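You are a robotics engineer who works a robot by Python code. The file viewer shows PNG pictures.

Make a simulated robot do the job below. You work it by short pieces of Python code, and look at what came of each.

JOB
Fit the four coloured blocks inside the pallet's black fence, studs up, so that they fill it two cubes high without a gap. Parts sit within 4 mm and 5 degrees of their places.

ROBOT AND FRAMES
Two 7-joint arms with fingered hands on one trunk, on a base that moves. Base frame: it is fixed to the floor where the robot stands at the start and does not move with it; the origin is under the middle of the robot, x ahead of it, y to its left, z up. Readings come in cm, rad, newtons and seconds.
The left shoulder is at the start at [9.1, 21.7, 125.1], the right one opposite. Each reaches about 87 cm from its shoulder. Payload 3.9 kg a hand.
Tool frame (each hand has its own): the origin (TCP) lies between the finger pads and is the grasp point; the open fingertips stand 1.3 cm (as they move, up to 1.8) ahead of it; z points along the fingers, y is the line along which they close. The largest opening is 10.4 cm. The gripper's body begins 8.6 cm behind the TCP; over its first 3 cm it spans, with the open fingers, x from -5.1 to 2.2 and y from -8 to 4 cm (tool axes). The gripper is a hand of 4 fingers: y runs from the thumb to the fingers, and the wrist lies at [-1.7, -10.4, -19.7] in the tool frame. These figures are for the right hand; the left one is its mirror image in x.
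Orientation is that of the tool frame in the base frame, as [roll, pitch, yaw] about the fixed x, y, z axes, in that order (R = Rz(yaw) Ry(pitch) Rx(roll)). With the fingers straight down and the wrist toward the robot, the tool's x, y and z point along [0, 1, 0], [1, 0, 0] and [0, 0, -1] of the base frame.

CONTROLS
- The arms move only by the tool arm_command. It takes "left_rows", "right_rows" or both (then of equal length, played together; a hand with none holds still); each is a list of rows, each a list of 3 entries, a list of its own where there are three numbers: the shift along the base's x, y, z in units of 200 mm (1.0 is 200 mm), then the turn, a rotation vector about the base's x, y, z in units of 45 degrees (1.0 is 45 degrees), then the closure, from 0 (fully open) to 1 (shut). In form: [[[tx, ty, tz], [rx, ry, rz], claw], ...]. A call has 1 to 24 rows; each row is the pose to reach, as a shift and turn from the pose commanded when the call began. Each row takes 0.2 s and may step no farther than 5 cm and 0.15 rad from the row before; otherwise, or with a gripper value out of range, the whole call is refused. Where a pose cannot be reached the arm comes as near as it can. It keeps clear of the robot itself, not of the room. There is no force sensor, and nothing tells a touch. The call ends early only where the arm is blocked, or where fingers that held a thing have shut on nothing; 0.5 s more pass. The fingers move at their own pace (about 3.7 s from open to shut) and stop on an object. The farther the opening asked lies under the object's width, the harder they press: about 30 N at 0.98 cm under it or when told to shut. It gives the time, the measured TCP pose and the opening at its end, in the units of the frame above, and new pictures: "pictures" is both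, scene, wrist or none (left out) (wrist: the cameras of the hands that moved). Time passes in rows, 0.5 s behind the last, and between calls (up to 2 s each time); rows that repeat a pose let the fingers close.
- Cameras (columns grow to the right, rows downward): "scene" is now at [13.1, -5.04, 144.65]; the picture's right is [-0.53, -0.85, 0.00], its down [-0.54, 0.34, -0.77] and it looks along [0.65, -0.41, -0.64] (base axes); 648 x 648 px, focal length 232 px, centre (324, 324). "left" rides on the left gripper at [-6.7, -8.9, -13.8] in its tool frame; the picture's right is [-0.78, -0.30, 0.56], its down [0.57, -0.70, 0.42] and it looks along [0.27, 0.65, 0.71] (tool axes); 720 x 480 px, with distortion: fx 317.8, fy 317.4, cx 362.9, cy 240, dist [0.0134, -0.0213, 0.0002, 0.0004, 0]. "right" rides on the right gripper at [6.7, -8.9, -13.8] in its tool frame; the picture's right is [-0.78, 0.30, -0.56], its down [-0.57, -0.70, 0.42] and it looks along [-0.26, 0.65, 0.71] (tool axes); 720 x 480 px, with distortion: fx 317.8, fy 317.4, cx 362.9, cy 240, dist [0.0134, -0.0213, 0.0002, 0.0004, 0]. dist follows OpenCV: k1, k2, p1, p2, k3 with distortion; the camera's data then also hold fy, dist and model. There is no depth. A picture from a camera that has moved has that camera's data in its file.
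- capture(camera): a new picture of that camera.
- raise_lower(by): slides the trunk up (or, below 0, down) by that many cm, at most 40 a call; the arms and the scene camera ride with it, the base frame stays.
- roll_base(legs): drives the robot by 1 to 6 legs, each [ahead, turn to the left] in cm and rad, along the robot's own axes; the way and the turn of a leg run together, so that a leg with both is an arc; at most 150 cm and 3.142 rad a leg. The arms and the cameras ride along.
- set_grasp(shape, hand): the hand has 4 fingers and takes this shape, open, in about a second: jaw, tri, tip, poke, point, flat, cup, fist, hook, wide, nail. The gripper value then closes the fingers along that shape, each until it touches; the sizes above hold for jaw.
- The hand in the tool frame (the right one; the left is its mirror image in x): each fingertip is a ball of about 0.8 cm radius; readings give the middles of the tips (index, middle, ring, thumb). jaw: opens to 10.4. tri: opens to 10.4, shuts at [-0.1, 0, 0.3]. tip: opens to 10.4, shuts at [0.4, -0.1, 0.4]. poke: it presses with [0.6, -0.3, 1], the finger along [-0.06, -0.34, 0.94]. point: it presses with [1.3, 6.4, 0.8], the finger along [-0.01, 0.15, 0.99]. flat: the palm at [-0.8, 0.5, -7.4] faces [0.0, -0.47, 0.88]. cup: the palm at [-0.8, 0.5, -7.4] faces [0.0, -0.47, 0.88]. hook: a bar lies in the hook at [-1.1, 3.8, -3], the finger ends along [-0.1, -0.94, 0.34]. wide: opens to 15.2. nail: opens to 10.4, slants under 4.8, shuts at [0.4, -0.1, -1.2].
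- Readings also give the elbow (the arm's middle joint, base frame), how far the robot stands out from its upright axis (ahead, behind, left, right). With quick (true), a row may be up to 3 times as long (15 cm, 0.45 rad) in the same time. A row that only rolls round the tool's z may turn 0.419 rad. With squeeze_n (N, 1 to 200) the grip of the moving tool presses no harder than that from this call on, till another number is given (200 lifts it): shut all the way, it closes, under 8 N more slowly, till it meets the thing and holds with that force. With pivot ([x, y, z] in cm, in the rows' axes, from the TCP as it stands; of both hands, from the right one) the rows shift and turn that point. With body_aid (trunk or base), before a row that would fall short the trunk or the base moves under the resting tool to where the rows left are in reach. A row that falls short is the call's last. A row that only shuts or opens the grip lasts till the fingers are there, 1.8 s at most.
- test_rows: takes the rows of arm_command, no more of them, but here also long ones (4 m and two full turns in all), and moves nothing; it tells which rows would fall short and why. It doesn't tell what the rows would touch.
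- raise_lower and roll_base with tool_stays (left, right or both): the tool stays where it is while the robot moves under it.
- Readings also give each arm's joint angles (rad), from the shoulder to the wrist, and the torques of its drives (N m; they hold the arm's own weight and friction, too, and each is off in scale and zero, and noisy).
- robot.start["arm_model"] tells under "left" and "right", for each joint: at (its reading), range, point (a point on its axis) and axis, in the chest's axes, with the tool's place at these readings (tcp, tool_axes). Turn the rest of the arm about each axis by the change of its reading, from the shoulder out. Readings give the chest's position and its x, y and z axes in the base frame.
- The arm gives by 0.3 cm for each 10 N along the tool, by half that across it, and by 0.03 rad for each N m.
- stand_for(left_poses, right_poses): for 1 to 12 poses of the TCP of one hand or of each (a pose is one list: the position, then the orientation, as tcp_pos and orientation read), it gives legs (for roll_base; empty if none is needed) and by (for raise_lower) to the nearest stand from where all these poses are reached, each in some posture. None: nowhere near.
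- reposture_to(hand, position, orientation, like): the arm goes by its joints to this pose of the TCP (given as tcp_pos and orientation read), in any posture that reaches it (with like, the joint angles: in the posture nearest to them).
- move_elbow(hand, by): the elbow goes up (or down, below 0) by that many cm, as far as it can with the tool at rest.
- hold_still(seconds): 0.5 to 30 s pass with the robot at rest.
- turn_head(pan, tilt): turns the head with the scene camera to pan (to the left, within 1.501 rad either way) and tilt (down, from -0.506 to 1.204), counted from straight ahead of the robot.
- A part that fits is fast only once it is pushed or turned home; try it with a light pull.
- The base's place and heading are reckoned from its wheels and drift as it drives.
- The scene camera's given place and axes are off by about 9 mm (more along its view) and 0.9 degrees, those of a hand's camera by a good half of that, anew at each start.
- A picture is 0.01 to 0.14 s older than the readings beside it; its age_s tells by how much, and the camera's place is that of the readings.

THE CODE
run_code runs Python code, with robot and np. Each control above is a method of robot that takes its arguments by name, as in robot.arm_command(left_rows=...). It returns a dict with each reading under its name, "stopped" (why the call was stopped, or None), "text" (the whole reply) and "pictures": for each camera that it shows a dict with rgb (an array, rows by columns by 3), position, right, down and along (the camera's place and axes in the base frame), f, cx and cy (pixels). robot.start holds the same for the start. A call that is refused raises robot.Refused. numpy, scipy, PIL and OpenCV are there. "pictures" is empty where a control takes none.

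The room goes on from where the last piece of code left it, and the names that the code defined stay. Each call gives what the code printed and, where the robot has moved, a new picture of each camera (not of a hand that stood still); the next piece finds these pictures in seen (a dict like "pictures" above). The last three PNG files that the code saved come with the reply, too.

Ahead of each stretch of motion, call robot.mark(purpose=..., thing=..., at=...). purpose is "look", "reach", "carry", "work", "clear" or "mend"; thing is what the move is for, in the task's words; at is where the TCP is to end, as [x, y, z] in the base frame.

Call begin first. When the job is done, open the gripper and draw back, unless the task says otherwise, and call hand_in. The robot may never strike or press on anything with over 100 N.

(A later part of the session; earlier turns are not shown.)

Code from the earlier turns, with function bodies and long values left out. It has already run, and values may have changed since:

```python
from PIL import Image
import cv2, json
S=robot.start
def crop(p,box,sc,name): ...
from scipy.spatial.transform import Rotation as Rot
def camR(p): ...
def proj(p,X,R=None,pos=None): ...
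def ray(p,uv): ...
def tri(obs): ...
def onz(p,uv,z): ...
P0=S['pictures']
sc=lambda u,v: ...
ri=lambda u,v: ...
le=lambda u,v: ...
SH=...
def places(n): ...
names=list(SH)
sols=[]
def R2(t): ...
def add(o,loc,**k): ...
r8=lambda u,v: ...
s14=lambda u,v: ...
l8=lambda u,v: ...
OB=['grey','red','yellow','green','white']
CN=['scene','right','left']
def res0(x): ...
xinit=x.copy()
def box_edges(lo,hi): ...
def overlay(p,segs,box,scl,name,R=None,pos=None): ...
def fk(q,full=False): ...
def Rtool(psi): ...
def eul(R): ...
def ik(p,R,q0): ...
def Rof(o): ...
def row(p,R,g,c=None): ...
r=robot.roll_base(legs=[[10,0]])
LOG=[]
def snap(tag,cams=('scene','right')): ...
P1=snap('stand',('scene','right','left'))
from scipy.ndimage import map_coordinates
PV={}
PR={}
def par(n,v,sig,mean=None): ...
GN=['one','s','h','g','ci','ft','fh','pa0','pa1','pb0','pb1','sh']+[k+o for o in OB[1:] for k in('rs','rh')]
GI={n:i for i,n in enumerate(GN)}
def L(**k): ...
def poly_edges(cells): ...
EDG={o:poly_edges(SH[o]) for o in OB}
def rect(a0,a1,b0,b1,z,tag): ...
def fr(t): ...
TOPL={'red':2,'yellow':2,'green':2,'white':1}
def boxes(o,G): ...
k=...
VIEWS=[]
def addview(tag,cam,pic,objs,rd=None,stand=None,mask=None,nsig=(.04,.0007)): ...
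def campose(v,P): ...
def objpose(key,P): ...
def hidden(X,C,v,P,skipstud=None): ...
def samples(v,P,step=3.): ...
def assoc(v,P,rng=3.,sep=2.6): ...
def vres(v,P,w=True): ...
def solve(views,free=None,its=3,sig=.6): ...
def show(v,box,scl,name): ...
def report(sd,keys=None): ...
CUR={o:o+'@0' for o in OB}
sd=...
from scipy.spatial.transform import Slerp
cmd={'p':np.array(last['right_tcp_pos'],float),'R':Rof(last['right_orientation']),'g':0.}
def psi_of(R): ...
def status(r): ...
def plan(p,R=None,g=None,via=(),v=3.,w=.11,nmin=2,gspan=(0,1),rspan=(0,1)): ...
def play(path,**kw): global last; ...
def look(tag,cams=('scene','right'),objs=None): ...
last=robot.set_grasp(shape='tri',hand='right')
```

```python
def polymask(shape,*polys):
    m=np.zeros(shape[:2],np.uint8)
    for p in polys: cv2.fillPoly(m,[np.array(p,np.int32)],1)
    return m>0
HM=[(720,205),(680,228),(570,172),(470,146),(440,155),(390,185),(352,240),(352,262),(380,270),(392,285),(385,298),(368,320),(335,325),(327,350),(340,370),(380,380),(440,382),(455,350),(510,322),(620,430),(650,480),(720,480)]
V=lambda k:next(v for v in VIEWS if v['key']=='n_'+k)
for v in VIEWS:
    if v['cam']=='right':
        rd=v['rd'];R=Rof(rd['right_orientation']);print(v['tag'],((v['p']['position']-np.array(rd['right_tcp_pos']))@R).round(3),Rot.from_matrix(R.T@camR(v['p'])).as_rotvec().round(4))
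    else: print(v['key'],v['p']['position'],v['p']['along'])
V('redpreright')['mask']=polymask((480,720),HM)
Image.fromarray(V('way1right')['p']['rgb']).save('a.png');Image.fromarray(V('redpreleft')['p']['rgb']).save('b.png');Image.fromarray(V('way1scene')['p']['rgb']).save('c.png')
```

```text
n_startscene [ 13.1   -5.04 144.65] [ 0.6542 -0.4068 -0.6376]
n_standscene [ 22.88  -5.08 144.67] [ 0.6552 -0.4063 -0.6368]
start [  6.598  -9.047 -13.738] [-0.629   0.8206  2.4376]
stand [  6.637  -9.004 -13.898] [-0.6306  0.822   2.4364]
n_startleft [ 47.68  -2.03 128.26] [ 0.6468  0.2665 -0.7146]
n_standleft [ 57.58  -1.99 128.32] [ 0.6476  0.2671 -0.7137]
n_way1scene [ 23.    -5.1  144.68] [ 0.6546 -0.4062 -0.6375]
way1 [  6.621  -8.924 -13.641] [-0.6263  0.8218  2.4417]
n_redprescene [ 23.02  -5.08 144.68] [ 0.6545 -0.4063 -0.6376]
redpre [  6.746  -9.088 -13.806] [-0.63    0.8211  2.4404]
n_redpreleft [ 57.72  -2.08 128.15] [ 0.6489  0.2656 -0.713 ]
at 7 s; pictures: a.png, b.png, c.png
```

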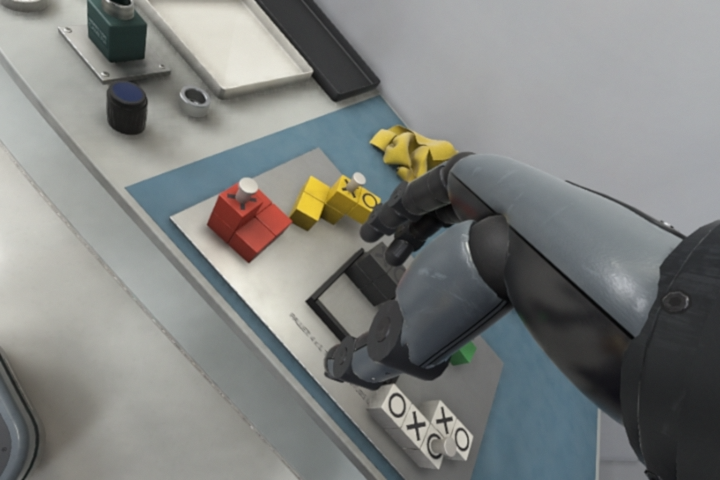

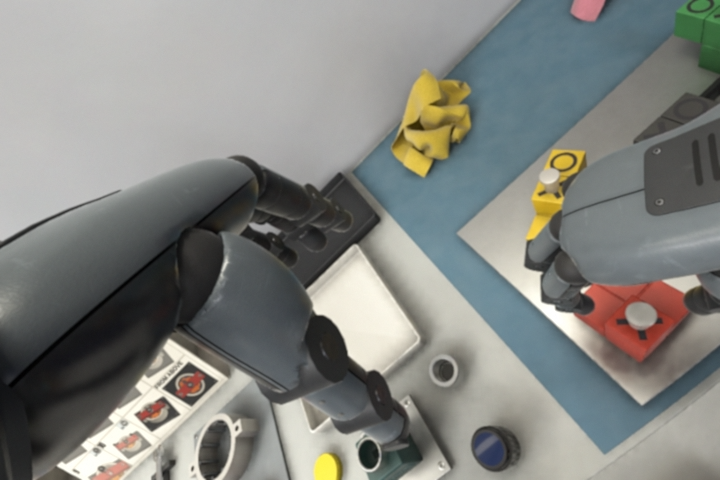

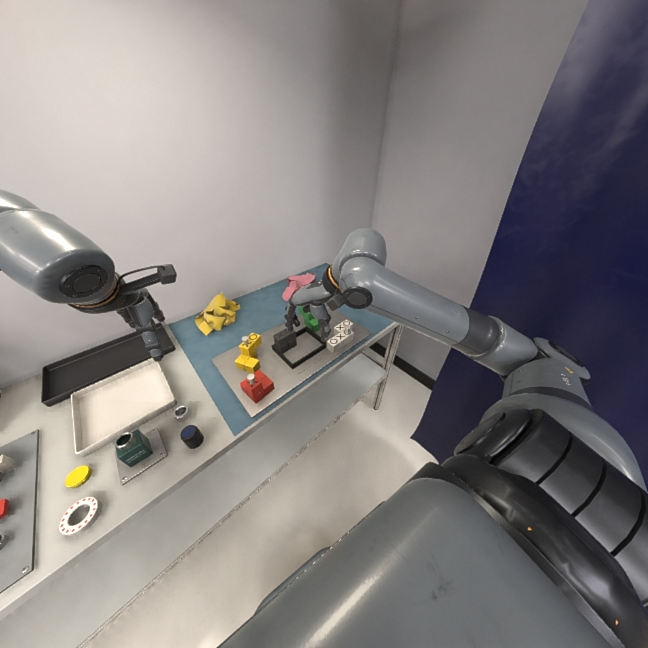

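```python
rv=[v for v in VIEWS if v['cam']=='right']
TC=np.mean([(v['p']['position']-np.array(v['rd']['right_tcp_pos']))@Rof(v['rd']['right_orientation']) for v in rv]+[[6.7,-8.9,-13.8]]*3,0)
RC=Rot.from_matrix([Rof(v['rd']['right_orientation']).T@camR(v['p']) for v in rv]).mean().as_matrix()
def fuse(v):
    if v['cam']!='right' or v.get('fused'): return
    R=Rof(v['rd']['right_orientation']);p=dict(v['p'])
    p['position']=(p['position']+np.array(v['rd']['right_tcp_pos'])+R@TC)/2
    M=Rot.from_matrix([camR(p),R@RC]).mean().as_matrix();p['right'],p['down'],p['along']=M.T
    v['p']=p;v['fused']=True
for v in VIEWS:
    fuse(v);PR[v['key']]=(np.zeros(6),np.array([.05]*3+[.0012]*3))
V('way1right')['mask']=polymask((480,720),HM,[(320,345),(322,382),(380,394),(400,380),(380,330)])
VIEWS[:]=[v for v in VIEWS if v['key'] not in('n_way1scene',)]
V('redpreleft')['mask']=polymask((480,720),[(720,100),(570,170),(520,245),(540,305),(590,320),(600,290),(680,285),(690,320),(720,320)])
V('redprescene')['mask']=polymask((648,648),[(215,330),(215,370),(240,372),(262,372),(270,345),(460,385),(460,330),(280,260)])
EDG['grey']=[e for e in EDG['grey'] if not(e[2]=='p' and e[0][0][GI['pa0']] and e[1][0][GI['pa0']])]
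new=[V('way1right'),V('redpreright'),V('redpreleft'),V('redprescene')]
for rng in (6,4,2.5,1.5,1.5):
    for v in VIEWS: assoc(v,PV,rng if any(v is w for w in new) else 1.5)
    sd=solve(VIEWS,its=2)
report(sd)
for v in VIEWS: e=vres(v,PV,False);print(v['key'],len(e),np.sqrt(np.mean(e**2)).round(2),PV[v['key']].round(4))
def toolpose(v):
    d=PV[v['key']];R=camR(v['p']);t=v['p']['position']+R@d[:3];R=R@Rot.from_rotvec(d[3:]).as_matrix()@RC.T
    return R,t-R@TC
def showtips(v,vr,box,scl,name):
    show(v,box,scl,name);im=np.array(Image.open(name));R,t=toolpose(vr);Rc,C=campose(v,PV)
    for k in (0,1,3):
        X=R@np.array(vr['rd']['right_fingertips'][k])+t;d=(X-C)/np.linalg.norm(X-C);a=np.cross(d,[1,0,0]);a/=np.linalg.norm(a);b=np.cross(d,a)
        uv=proj(v['p'],[X+.8*(a*np.cos(u)+b*np.sin(u)) for u in np.linspace(0,6.283,40)],Rc,C)
        cv2.polylines(im,[((uv+.5-box[:2])*scl*16).astype(np.int32)],True,(0,255,0),1,cv2.LINE_AA,4)
    Image.fromarray(im).save(name)
vr=V('redpreright')
showtips(vr,vr,(230,190,520,480),4,'a.png');showtips(V('redpreleft'),vr,(500,200,720,380),5,'b.png');showtips(V('way1right'),V('way1right'),(160,140,520,480),4,'c.png')
```

```text
s=3.401 h=3.314 g=0.069 ci=0.032 ft=0.784 fh=1.833 pa0=-8.498 pa1=18.727 pb0=-19.711 pb1=30.077 sh=2.571 rsred=0.711 rhred=0.934 rsyellow=0.703 rhyellow=0.930 rsgreen=0.691 rhgreen=0.947 rswhite=0.685 rhwhite=0.966
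base0 [ 0.04 -0.17  0.1 ] +- [0.07 0.08 0.06]
cam_left [ 0.36  0.01  0.33 -0.53  0.01  0.19] +- [0.16 0.16 0.24 0.11 0.1  0.14]
cam_right [ 0.1  -0.05 -0.61 -0.05 -0.56  0.26] +- [0.15 0.14 0.22 0.11 0.09 0.13]
cam_scene [ 0.58  0.1  -1.1  -0.67  0.39 -0.31] +- [0.22 0.26 0.19 0.16 0.2  0.16]
green@0 [ 83.17 -37.17   5.6 ] +- [0.3  0.23 0.27]
grey@0 [ 71.23 -33.65  10.18] +- [0.25 0.19 0.19]
red@0 [63.   -8.85 16.34] +- [0.2  0.15 0.2 ]
white@0 [ 68.89 -44.33  11.45] +- [0.25 0.22 0.2 ]
yellow@0 [ 77.88 -11.95  36.17] +- [0.27 0.18 0.19]
z0 [87.06] +- [0.33]
n_startscene 245 0.37 [ 0.0055 -0.0009 -0.0102  0.      0.0003  0.0001]
n_standscene 281 0.29 [ 0.0016  0.0016  0.008  -0.0001 -0.0003 -0.0003]
n_startright 577 0.28 [ 0.0013  0.0192 -0.0122 -0.     -0.0002 -0.001 ]
n_standright 704 0.31 [-0.0291 -0.0297 -0.0034  0.0004 -0.0014 -0.0004]
n_startleft 654 0.32 [-0.0308 -0.0329 -0.0017  0.0004  0.0001 -0.0004]
n_standleft 619 0.31 [ 0.0464 -0.034   0.0216 -0.      0.0001  0.0001]
n_way1right 458 0.31 [ 0.0393  0.0118 -0.0135 -0.0001  0.0006  0.0006]
n_redprescene 61 0.28 [-0.0012  0.0002 -0.0021 -0.0001  0.      0.0001]
n_redpreright 299 0.26 [-0.0081 -0.0028  0.0211 -0.0003  0.0005  0.001 ]
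n_redpreleft 298 0.38 [-0.0038  0.0672 -0.0158 -0.0009 -0.0001  0.0005]
at 7 s; pictures: a.png, b.png, c.png
```

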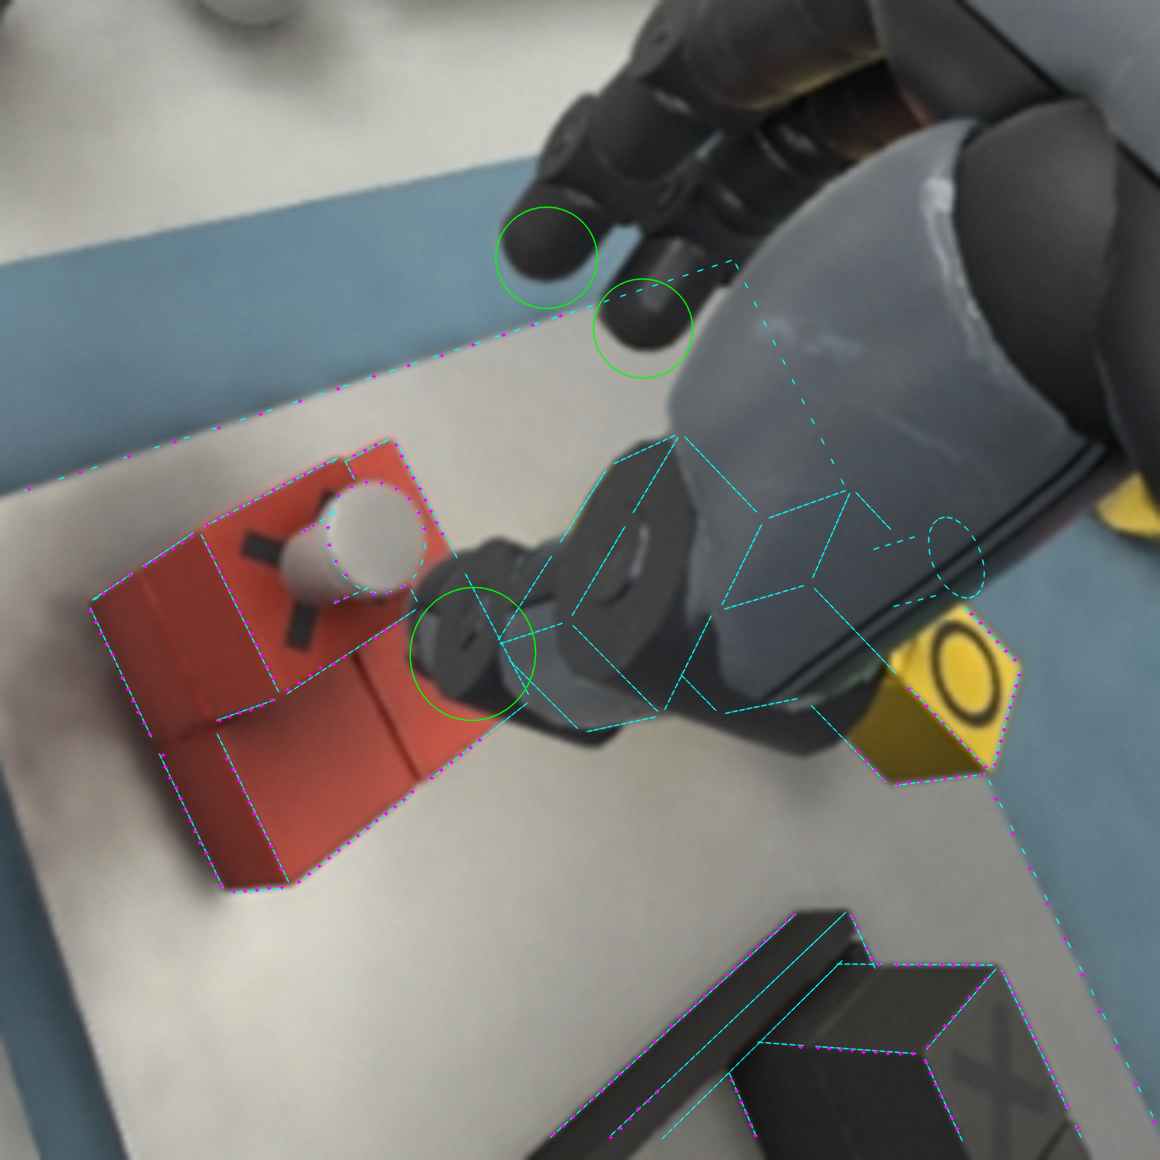

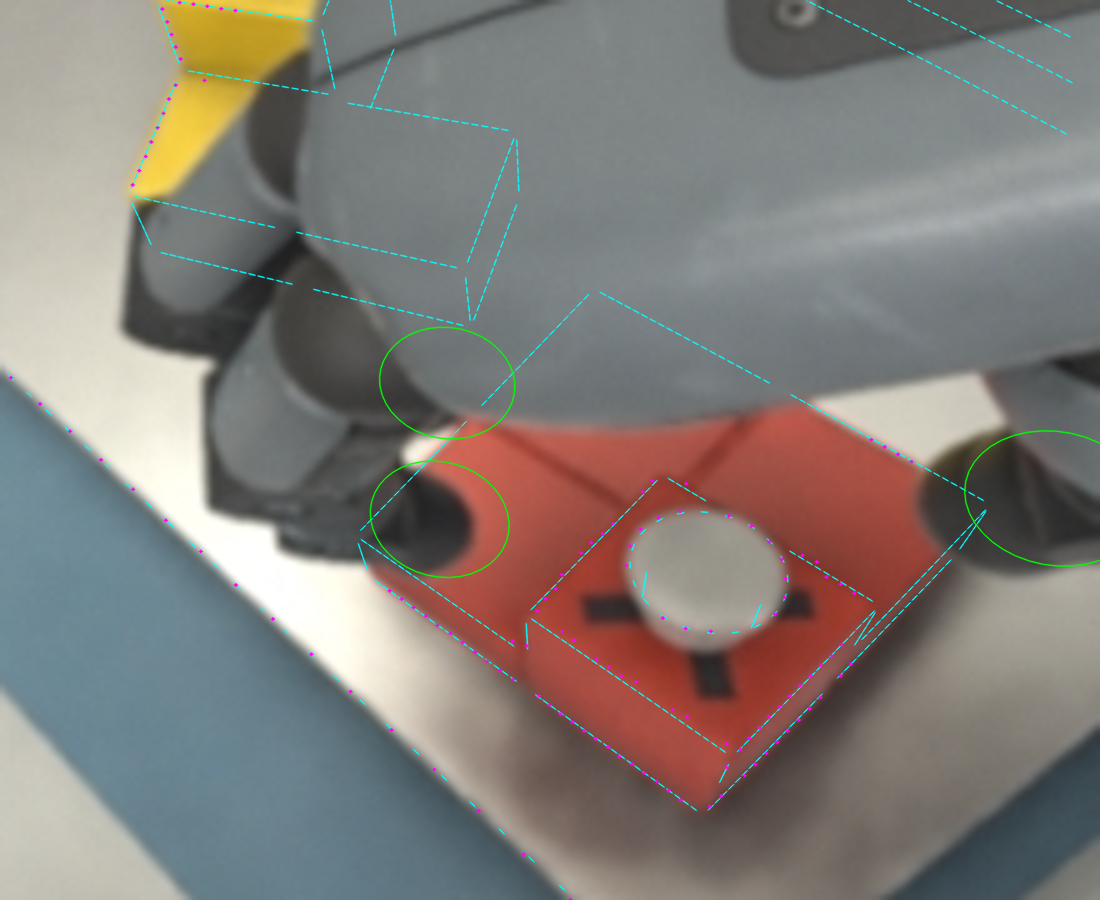

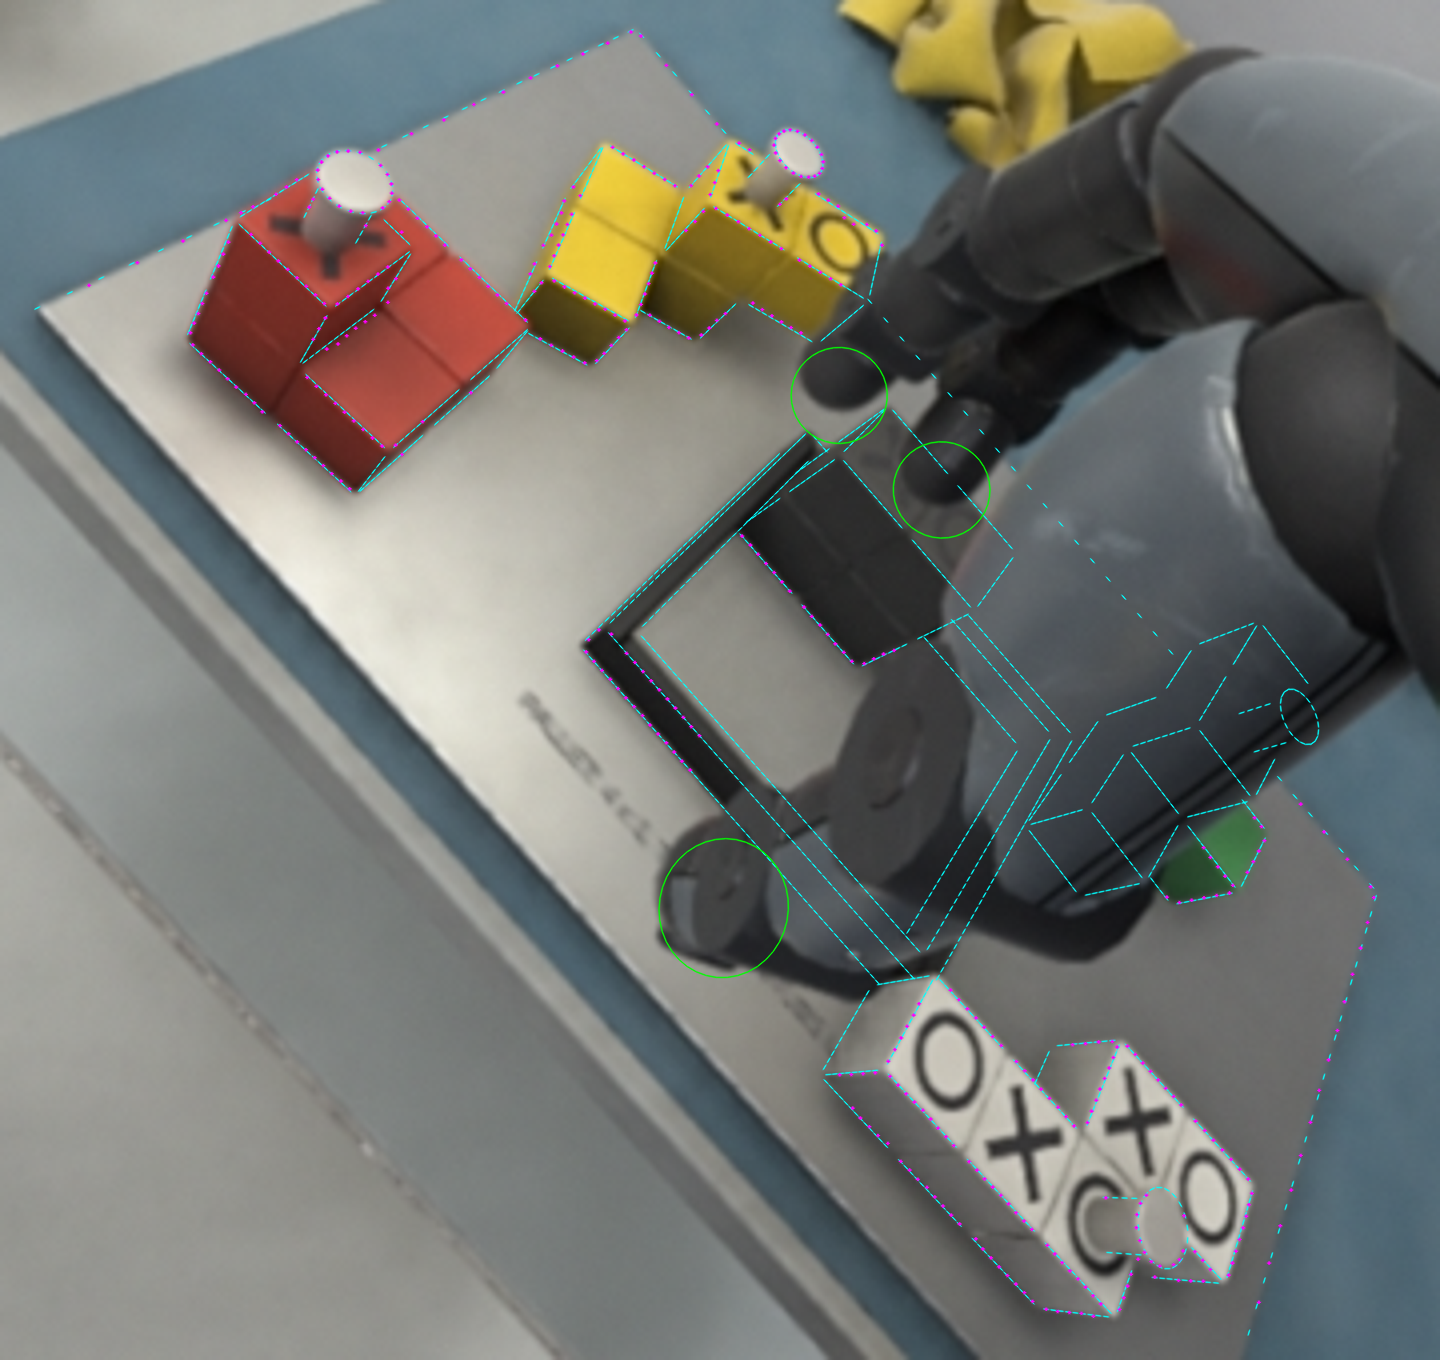

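```python
cp=lambda o,s,u,v:np.array([o[0]+u/s-.5,o[1]+v/s-.5])
vr=V('redpreright');vw=V('way1right')
vr['tips']=[(vr,0,cp((230,190),4,546,236)),(vr,1,cp((230,190),4,646,305))]
vw['tips']=[(vw,0,cp((160,140),4,839,367)),(vw,1,cp((160,140),4,941,460))]
V('redpreleft')['tips']=[(vr,0,cp((500,200),5,415,521)),(vr,3,cp((500,200),5,1014,503))]
def vres(v,P,w=True):
    Rc,C=campose(v,P);r=[np.zeros(0)]
    for o,(A,uv,nr,ww) in v['M'].items():
        R,t=objpose(v['objs'][o],P)
        e=((proj(v['p'],(A@P['G'])@R.T+t,Rc,C)-uv)*nr).sum(1);r.append(e*ww if w else e)
    for u,k,uv in v.get('tips',()):
        R,t=toolpose(u,P);e=proj(v['p'],R@np.array(u['rd']['right_fingertips'][k])+t,Rc,C)[0]-uv
        r.append(e*.5 if w else e*0)
    return np.concatenate(r)
def toolpose(v,P=None):
    d=(P or PV)[v['key']];R=camR(v['p']);t=v['p']['position']+R@d[:3];R=R@Rot.from_rotvec(d[3:]).as_matrix()@RC.T
    return R,t-R@TC
for rng in (1.5,1.5):
    sd=solve(VIEWS,its=3)
    for v in VIEWS: assoc(v,PV,rng)
report(sd)
for v in VIEWS:
    if 'tips' in v: print(v['key'],2*vres(v,PV)[-4:].round(2),PV[v['key']].round(4))
showtips(vr,vr,(230,190,520,480),4,'a.png');showtips(V('redpreleft'),vr,(500,200,720,380),5,'b.png');showtips(V('redprescene'),vr,(205,325,295,415),12,'c.png')
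```

```text
s=3.398 h=3.310 g=0.069 ci=0.032 ft=0.782 fh=1.831 pa0=-8.493 pa1=18.706 pb0=-19.692 pb1=30.042 sh=2.567 rsred=0.710 rhred=0.933 rsyellow=0.702 rhyellow=0.929 rsgreen=0.696 rhgreen=0.945 rswhite=0.684 rhwhite=0.963
base0 [ 0.06 -0.13  0.1 ] +- [0.06 0.08 0.06]
cam_left [ 0.67 -0.03  0.29 -0.35  0.14  0.4 ] +- [0.07 0.06 0.09 0.08 0.08 0.09]
cam_right [ 0.02  0.26 -0.67 -0.24 -0.4   0.49] +- [0.04 0.04 0.09 0.08 0.07 0.08]
cam_scene [ 0.69  0.18 -1.01 -0.7   0.64 -0.13] +- [0.22 0.23 0.15 0.16 0.16 0.13]
green@0 [ 82.86 -37.56   5.27] +- [0.1  0.07 0.23]
grey@0 [ 70.95 -33.98   9.87] +- [0.08 0.06 0.13]
red@0 [62.86 -9.17 16.03] +- [0.05 0.04 0.14]
white@0 [ 68.55 -44.64  11.12] +- [0.09 0.07 0.15]
yellow@0 [ 77.71 -12.34  35.86] +- [0.07 0.05 0.13]
z0 [86.98] +- [0.11]
n_way1right [0.18 1.32 0.26 1.46] [ 0.0351 -0.0012 -0.0114  0.0002  0.0005  0.0006]
n_redpreright [ 0.42 -0.66 -0.54 -0.3 ] [-0.0339 -0.0297  0.0021 -0.0001  0.0002  0.001 ]
n_redpreleft [-1.24  0.72  1.08 -0.08] [ 0.0016  0.0644 -0.0168 -0.0008 -0.0001  0.0005]
at 7 s; pictures: a.png, b.png, c.png
```

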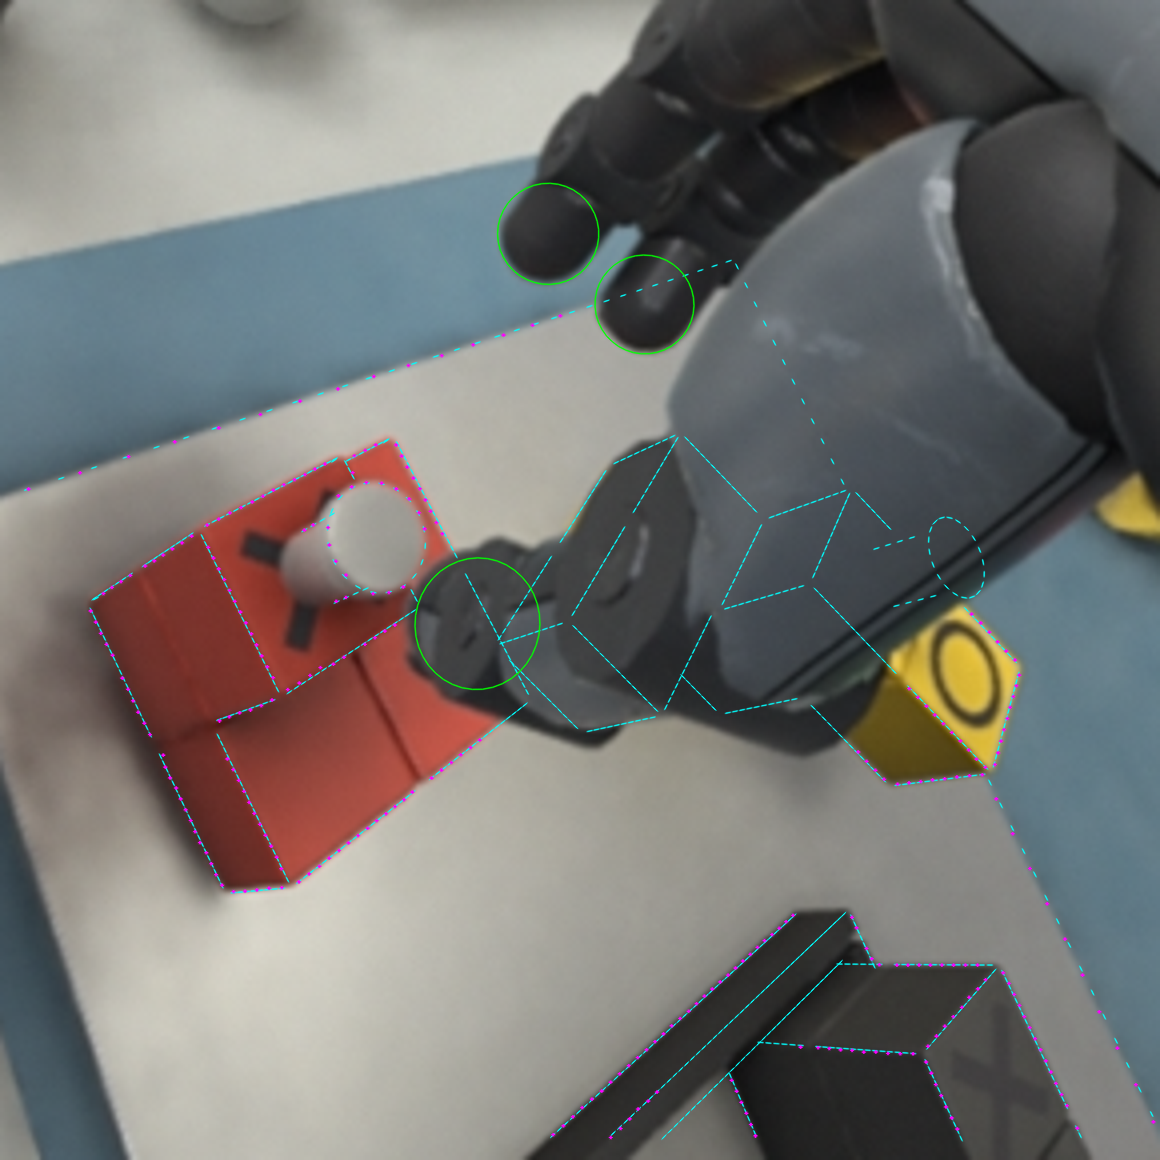

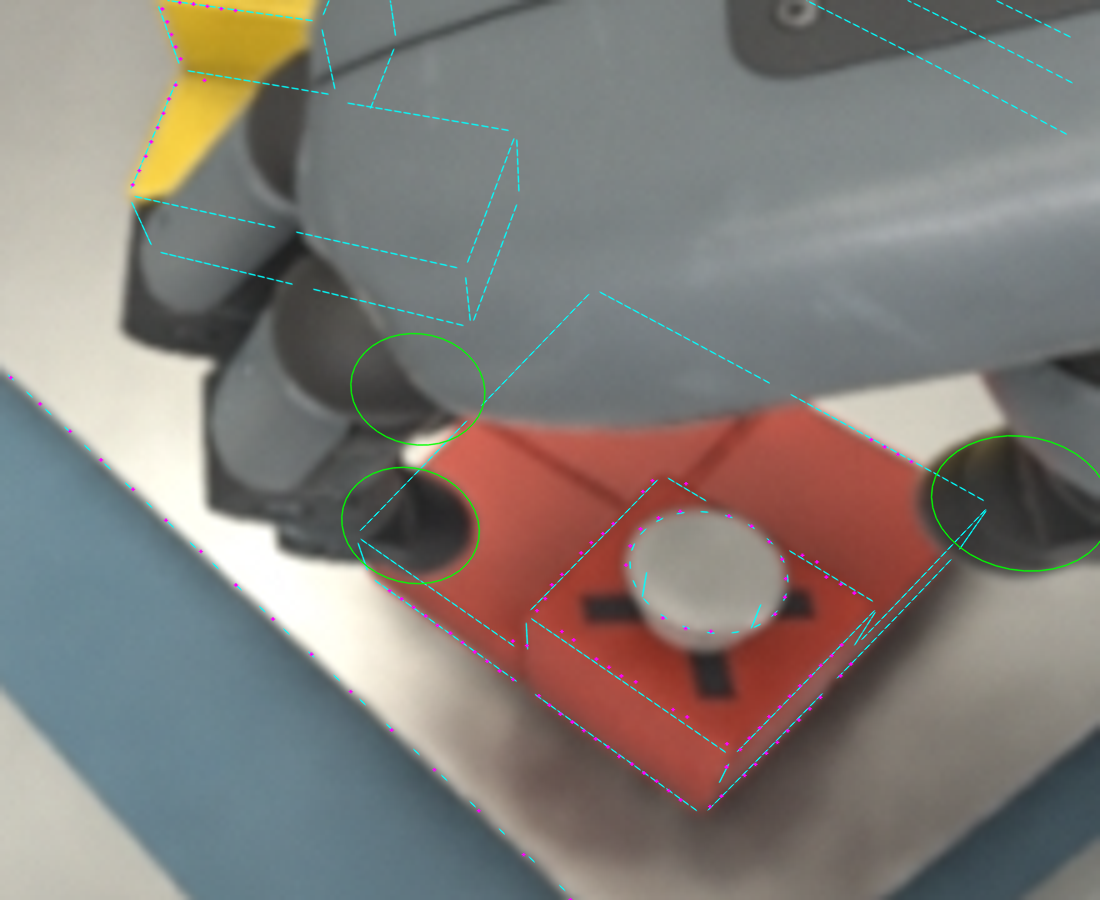

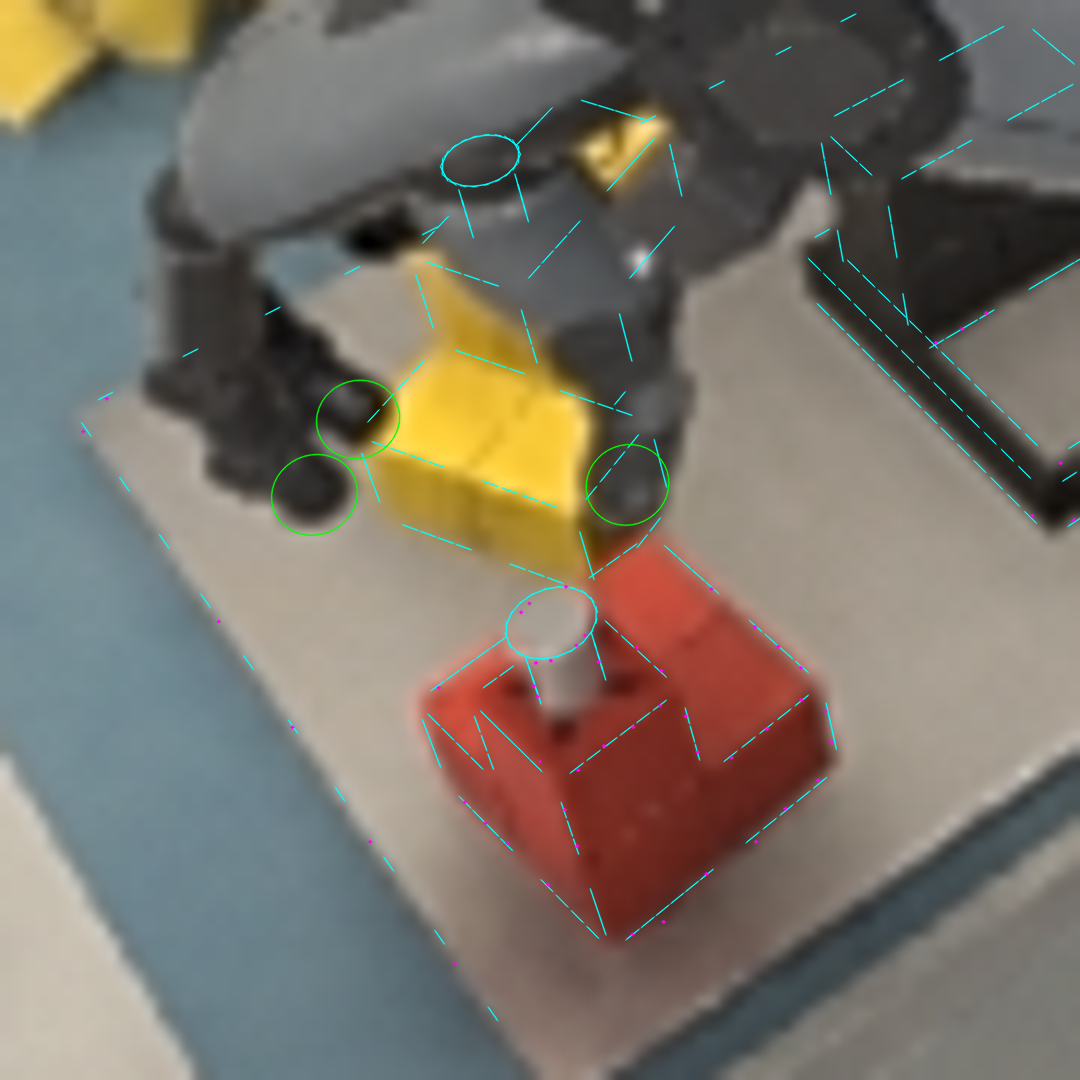

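```python
SO=np.array([-.08,.2,0])
def grasp_pt(o,psi):
    q=PV[CUR[o]];return np.array([q[0],q[1],PV['z0'][0]+TOPL[o]*PV['G'][2]+1.8])-Rtool(psi)@SO
R,t=toolpose(vr);bias=t-cmd['p'];print('bias',bias)
gp=grasp_pt('red',50)-bias*.7
robot.mark(purpose='reach',thing='red block',at=gp.tolist())
play(plan(gp,Rtool(50),.68,via=[gp+[0,0,3]],v=1.5))
play([(gp,Rtool(50),1.)]*2,squeeze_n=15)
vs=look('redgrip',('scene','right','left'))
print(last['text'])
```

```text
bias [0.00059014 0.15185472 0.04354996]
t 8.8 stop None tcp [62.65, -9.38, 95.27] psi 50.15 z [ 0.001 -0.    -1.   ] w 3.39 | cmd [62.67 -9.37 95.37] 50.00
  tips [[0.91, 2.5, 0.39], [-1.1, 2.53, 0.42], [-3.01, -0.64, -5.42], [0.02, -2.51, 0.37]] q [0.522, 0.899, -0.663, 2.131, 0.965, -1.157, 0.161] elb [32.37, -42.47, 108.61] tq [10.3, 4.82, 5.66, 3.81, -0.77, 0.43, 0.1] chest [10.01, -0.12, 123.16]
t 11.1 stop None tcp [62.66, -9.39, 95.26] psi 50.15 z [ 0.003 -0.002 -1.   ] w 0.72 | cmd [62.67 -9.37 95.37] 50.00
  tips [[0.73, 0.97, 0.38], [-1.11, 0.8, 0.38], [-3.0, -0.7, -6.21], [-0.05, -1.22, 0.17]] q [0.52, 0.899, -0.663, 2.131, 0.963, -1.155, 0.161] elb [32.37, -42.47, 108.61] tq [10.26, 4.62, 6.05, 3.57, -0.83, 0.49, 0.1] chest [10.02, -0.12, 123.15]
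time_s: 11.1
left_tcp_pos: [66.53, 4.67, 114.41]
left_orientation: [3.141, 0.0, 1.575]
left_grip_width: 10.38
left_shape: jaw
left_fingertips: [[-1.19, 5.95, 0.34], [1.04, 6.02, 0.42], [3.43, 5.97, -0.03], [-0.07, -5.99, 0.08]]
left_joint angles: [1.525, 1.007, -1.086, 1.756, -1.939, 1.454, -2.061]
left_joint torques: [15.84, 4.33, 7.31, -2.05, 0.2, -0.53, -0.11]
left_elbow: [43.17, 37.47, 130.16]
right_tcp_pos: [62.66, -9.39, 95.26]
right_orientation: [-3.142, 0.003, 2.446]
right_grip_width: 0.72
right_shape: tri
right_fingertips: [[0.73, 0.97, 0.38], [-1.11, 0.8, 0.38], [-3.0, -0.7, -6.21], [-0.05, -1.22, 0.17]]
right_joint angles: [0.52, 0.899, -0.663, 2.131, 0.963, -1.155, 0.161]
right_joint torques: [10.26, 4.62, 6.05, 3.57, -0.83, 0.49, 0.1]
right_elbow: [32.37, -42.47, 108.61]
right joints allow a turn about the tool's z of: [1.571, -2.793]
trunk travel left (down, up): [-68.5, 25.5]
robot x, y, heading: [10.04, 0.1, -0.001]
stands out: [64.4, 23.5, 44.4, 50.0]
chest position: [10.02, -0.12, 123.15]
chest axes: [[1.0, 0.0007, -0.0003], [-0.0007, 1.0, 0.0], [0.0003, 0.0, 1.0]]
head pan, tilt: [-0.557, 0.691]
at 11 s; pictures: scene, right
```

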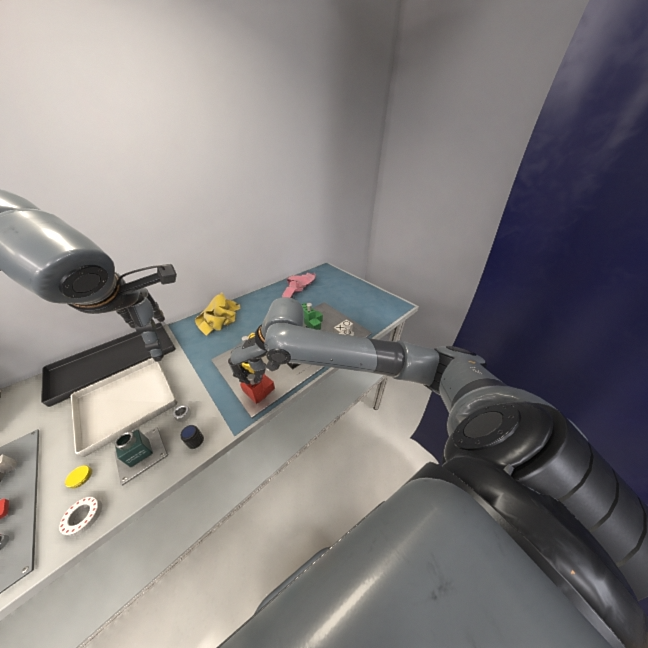

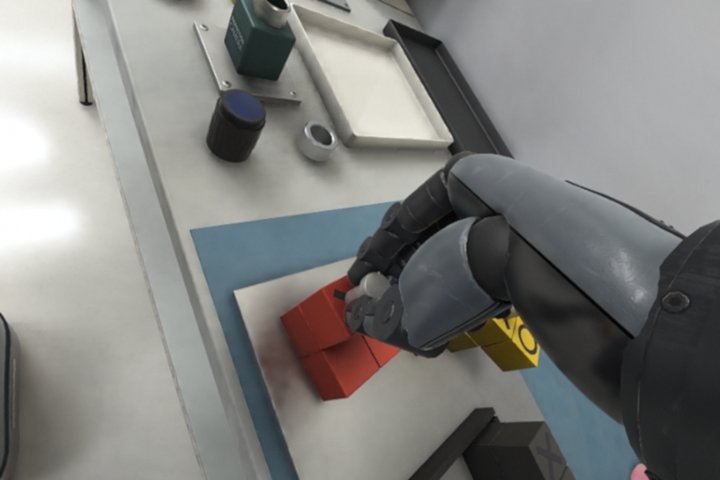

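```python
HC=[(720,205),(680,228),(570,172),(470,146),(445,155),(385,205),(352,250),(344,275),(350,290),(342,305),(343,330),(400,355),(435,362),(455,340),(510,318),(620,430),(650,480),(720,480)]
MC=polymask((480,720),HC)
def newpose(o,tag,init):
    k=o+'@'+tag;init=np.r_[init,np.zeros(6-len(init))];par(k,init,[2,2,.3,2,.2,.2]);CUR[o]=k;return k
def refit(new,rngs=(6,4,2.5,1.5,1.5),full=False):
    for v in new: fuse(v);PR[v['key']]=(np.zeros(6),np.array([.05]*3+[.0012]*3))
    old={k for v in VIEWS if not any(v is w for w in new) for k in v['objs'].values()}
    fr_={k for v in new for k in v['objs'].values() if k not in old}|{v['key'] for v in new}
    for rng in rngs:
        for v in new: assoc(v,PV,rng)
        sd=solve(new,fr_,its=4)
    if full: sd=solve(VIEWS,its=2)
    for v in new: e=vres(v,PV,False);print(v['key'],{o:len(m[0]) for o,m in v['M'].items()},np.sqrt(np.mean(e**2)).round(2),PV[v['key']].round(4))
    report(sd,None if not full else ['cam_right','z0']+list(CUR.values()));return sd
def drop(*ks): VIEWS[:]=[v for v in VIEWS if v['key'] not in ['n_'+k for k in ks]]
newpose('red','grip',PV['red@0'])
for v in vs: v['objs']=dict(CUR)
vs[1]['mask']=MC
vs[0]['mask']=polymask((648,648),[(225,345),(232,383),(262,385),(290,368),(460,385),(460,340),(320,325),(290,290)])
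crop(vs[2]['p'],(500,150,720,400),4,'c.png');drop('redgripleft')
refit(vs[:2])
showtips(vs[1],vs[1],(260,220,550,480),4,'a.png');showtips(vs[0],vs[1],(205,325,295,415),10,'b.png')
```

```text
n_redgripscene {'grey': 14, 'red': 19, 'green': 33, 'white': 9} 0.34 [-0.0007  0.0022  0.0034 -0.0001 -0.0001  0.0001]
n_redgripright {'grey': 123, 'red': 115, 'yellow': 55} 0.35 [ 0.0065  0.0139  0.0038 -0.0002 -0.      0.0006]
s=3.398 h=3.310 g=0.069 ci=0.032 ft=0.782 fh=1.831 pa0=-8.493 pa1=18.706 pb0=-19.692 pb1=30.042 sh=2.567 rsred=0.710 rhred=0.933 rsyellow=0.702 rhyellow=0.929 rsgreen=0.696 rhgreen=0.945 rswhite=0.684 rhwhite=0.963
red@grip [62.8  -9.3  17.29 -0.08  0.05  0.26] +- [0.05 0.02 0.2  0.06 0.23 0.2 ]
at 11 s; pictures: c.png, a.png, b.png
```

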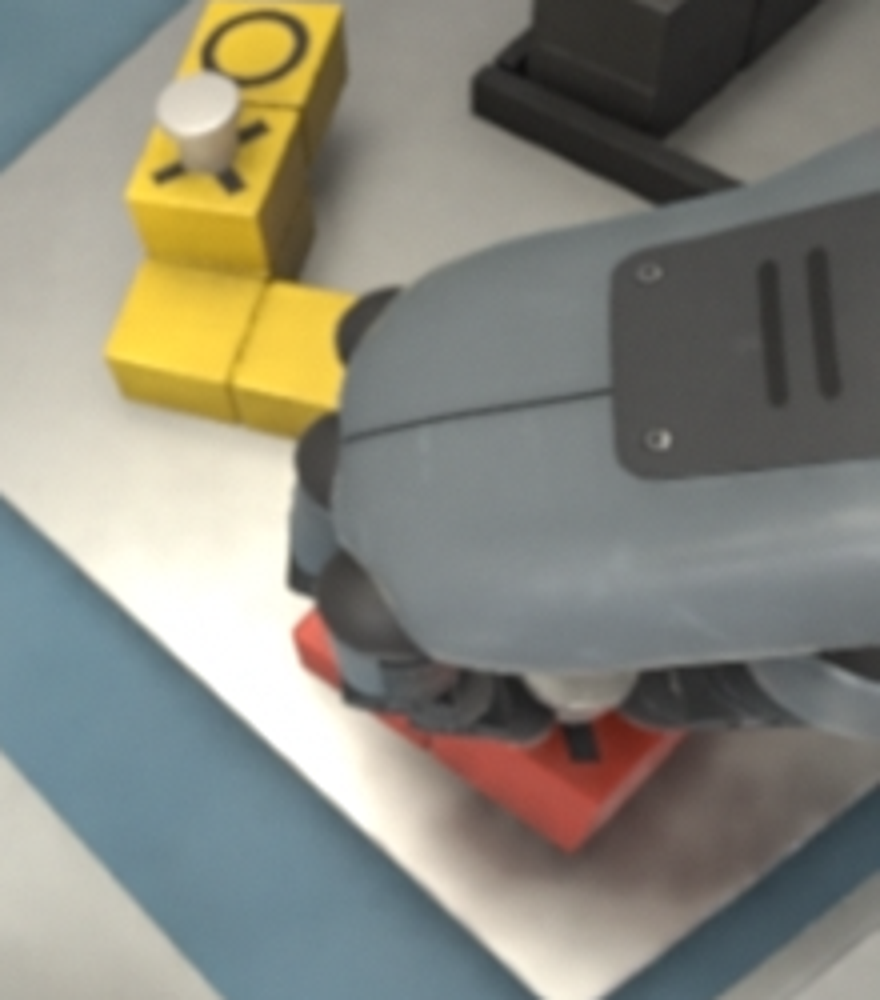

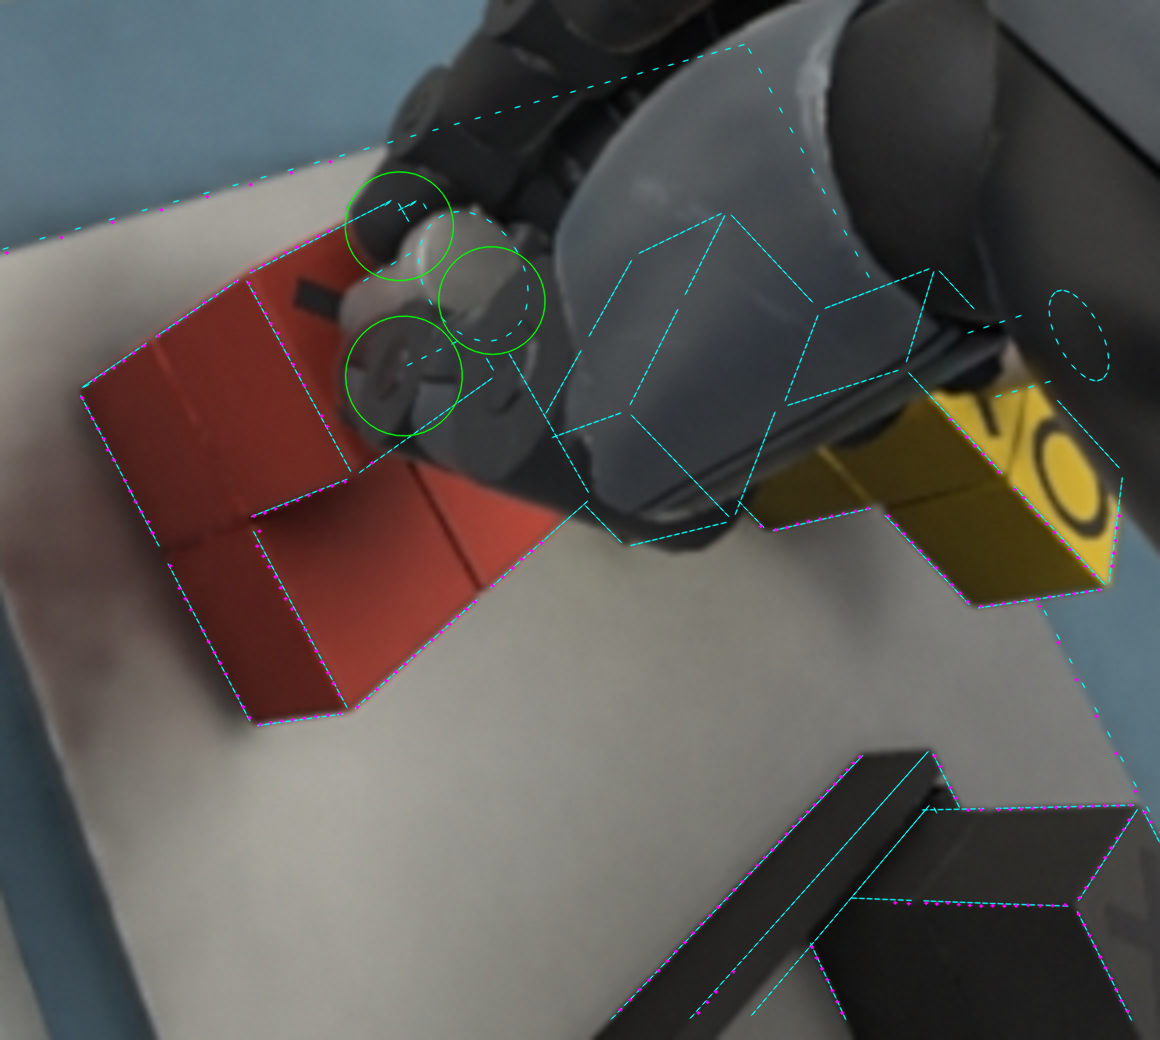

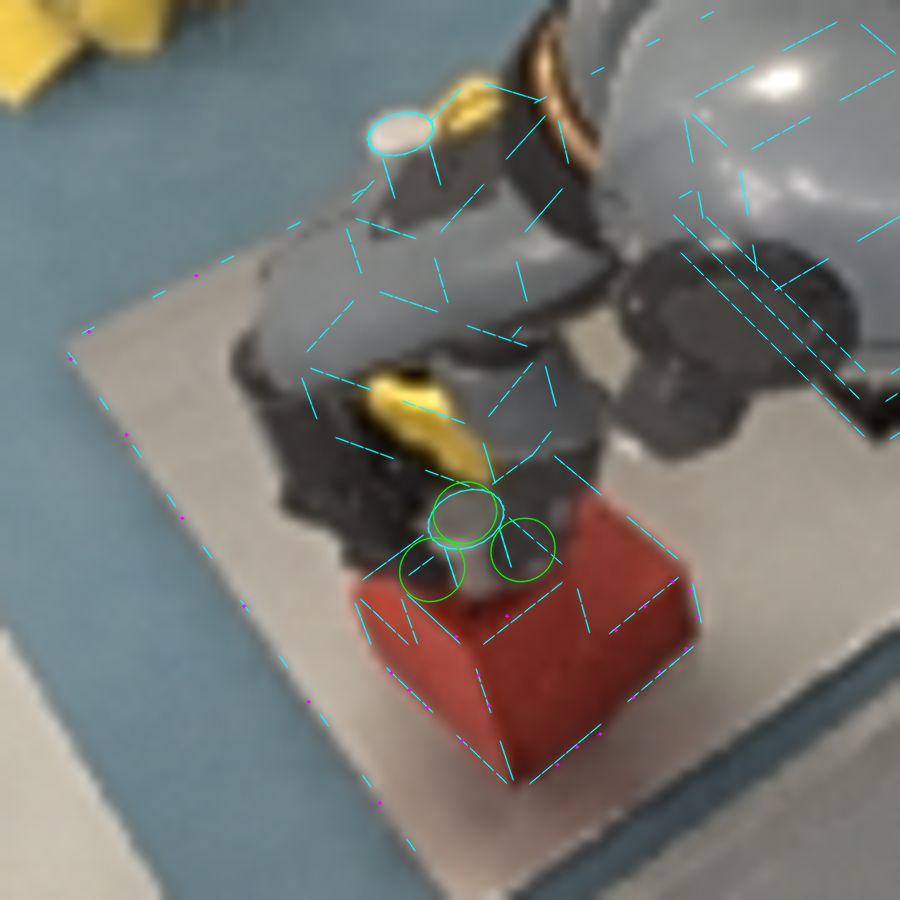

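```python
TGT={n:c[:4] for n,c in zip(names,sols[0])}
def target(o,off=(0,0,0),dyaw=0):
    k,a,b,l=TGT[o];R,t=objpose('grey@0',PV);s,h=PV['G'][1:3]
    return R@R2(k*np.pi/2+np.radians(dyaw)),t+R@(np.array([a*s,b*s,l*h])+off)
def inhand(o,v):
    R,t=toolpose(v);Ro,to=objpose(v['objs'][o],PV);return R.T@Ro,R.T@(to-t)
def tool_for(ih,Ro,to):
    R=Ro@ih[0].T;return to-R@ih[1],R
def err(o,key=None):
    Ro,to=objpose(key or CUR[o],PV);Rt,tt=target(o);Rp=objpose('grey@0',PV)[0]
    print(o,'off (a,b,z)',(Rp.T@(to-tt)).round(2),'rot deg (a,b,z)',np.degrees(Rp.T@Rot.from_matrix(Ro@Rt.T).as_rotvec()).round(2))
def surf(o):
    G=PV['G'];pts=[a+(b-a)*f for lo,hi in boxes(o,G) for a,b in box_edges(lo,hi) for f in np.linspace(0,1,int(np.linalg.norm(b-a)/.4)+2)]
    return np.array(pts)
def allboxes(o):
    G=PV['G'];B=boxes(o,G)
    if o!='grey': B.append((np.array([-.9,-.9,0]),np.array([.9,.9,TOPL[o]*G[2]+G[GI['sh']]])))
    return B
def clear(o,Ro,to):
    out={}
    for u,k in CUR.items():
        if u==o: continue
        R,t=objpose(k,PV);d=9
        for X,B in(((surf(o)@Ro.T+to-t)@R,allboxes(u)),((surf(u)@R.T+t-to)@Ro,allboxes(o))):
            for lo,hi in B:
                q=np.maximum(lo-X,X-hi);d=min(d,(np.linalg.norm(np.maximum(q,0),axis=1)+np.minimum(q.max(1),0)).min())
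        out[u]=d
    return out
def check(o,ih,path):
    cs=[clear(o,R@ih[0],p+R@ih[1]) for p,R,g in path];m=[min(c.items(),key=lambda z:z[1]) for c in cs]
    print('clear',' '.join(f'{k[:4]}:{d:.2f}' for k,d in m));return min(d for k,d in m)
ih=inhand('red',vs[1]);print(ih[1])
p,R=tool_for(ih,*target('red',(-.5,0,3.2)));R=Rtool(psi_of(R))
path=plan(p,R,via=[cmd['p']+[0,0,5.5],p+[-2,3,2]],v=2.5,rspan=(.2,1))
assert check('red',ih,path)>.35
robot.mark(purpose='carry',thing='red block',at=tool_for(ih,*target('red'))[0].tolist())
play(path)
def pose6(R,t):
    yaw=np.arctan2(R[1,0],R[0,0]);rv=Rot.from_matrix(R@R2(-yaw)).as_rotvec();return [t[0],t[1],yaw,t[2]-PV['z0'][0],rv[0],rv[1]]
def look_held(o,tag,ih):
    R=Rof(last['right_orientation']);t=np.array(last['right_tcp_pos'])
    newpose(o,tag,pose6(R@ih[0],t+R@ih[1]))
    v=look(o+tag,('right',))[0];v['mask']=MC;refit([v],(8,6,4,2.5,1.5,1.5));err(o)
    n=inhand(o,v);print('in hand',n[1].round(2),'moved',(n[1]-ih[1]).round(2),np.degrees(Rot.from_matrix(n[0]@ih[0].T).as_rotvec()).round(2))
    return v
v=look_held('red','hov',ih)
show(v,(220,200,540,480),4,'a.png')
```

```text
[-0.04403296  0.11914034  8.3776764 ]
clear yell:1.94 yell:1.95 yell:2.14 yell:2.64 yell:2.73 yell:2.97 grey:2.23 grey:1.86 grey:1.33 grey:0.83 grey:0.67
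t 13.7 stop None tcp [68.66, -24.0, 98.64] psi 42.87 z [-0.002  0.001 -1.   ] w 0.6 | cmd [ 68.54 -24.05  98.56] 42.60
  tips [[0.73, 0.97, 0.38], [-1.18, 0.71, 0.4], [-2.95, -0.45, -6.38], [-0.05, -1.22, 0.17]] q [0.478, 1.07, -0.403, 1.929, 1.264, -1.154, -0.087] elb [30.44, -46.12, 112.25] tq [12.14, 8.71, 7.3, 3.22, -0.79, 0.64, 0.14] chest [10.05, -0.13, 123.15]
n_redhovright {'grey': 184, 'red': 79, 'yellow': 136, 'green': 197} 0.39 [-0.0623 -0.0472  0.0205  0.001  -0.0013  0.0021]
s=3.398 h=3.310 g=0.069 ci=0.032 ft=0.782 fh=1.831 pa0=-8.493 pa1=18.706 pb0=-19.692 pb1=30.042 sh=2.567 rsred=0.710 rhred=0.933 rsyellow=0.702 rhyellow=0.929 rsgreen=0.696 rhgreen=0.945 rswhite=0.684 rhwhite=0.963
red@hov [ 67.75 -23.49  10.35   3.15   2.83   9.15] +- [0.08 0.04 0.31 0.19 0.41 0.36]
red off (a,b,z) [-1.35  0.69  3.15] rot deg (a,b,z) [4.4  8.51 0.48]
in hand [ 0.86 -0.36  8.39] moved [ 0.9  -0.47  0.01] [ 4.59  7.66 -0.33]
at 14 s; pictures: scene, right, a.png
```

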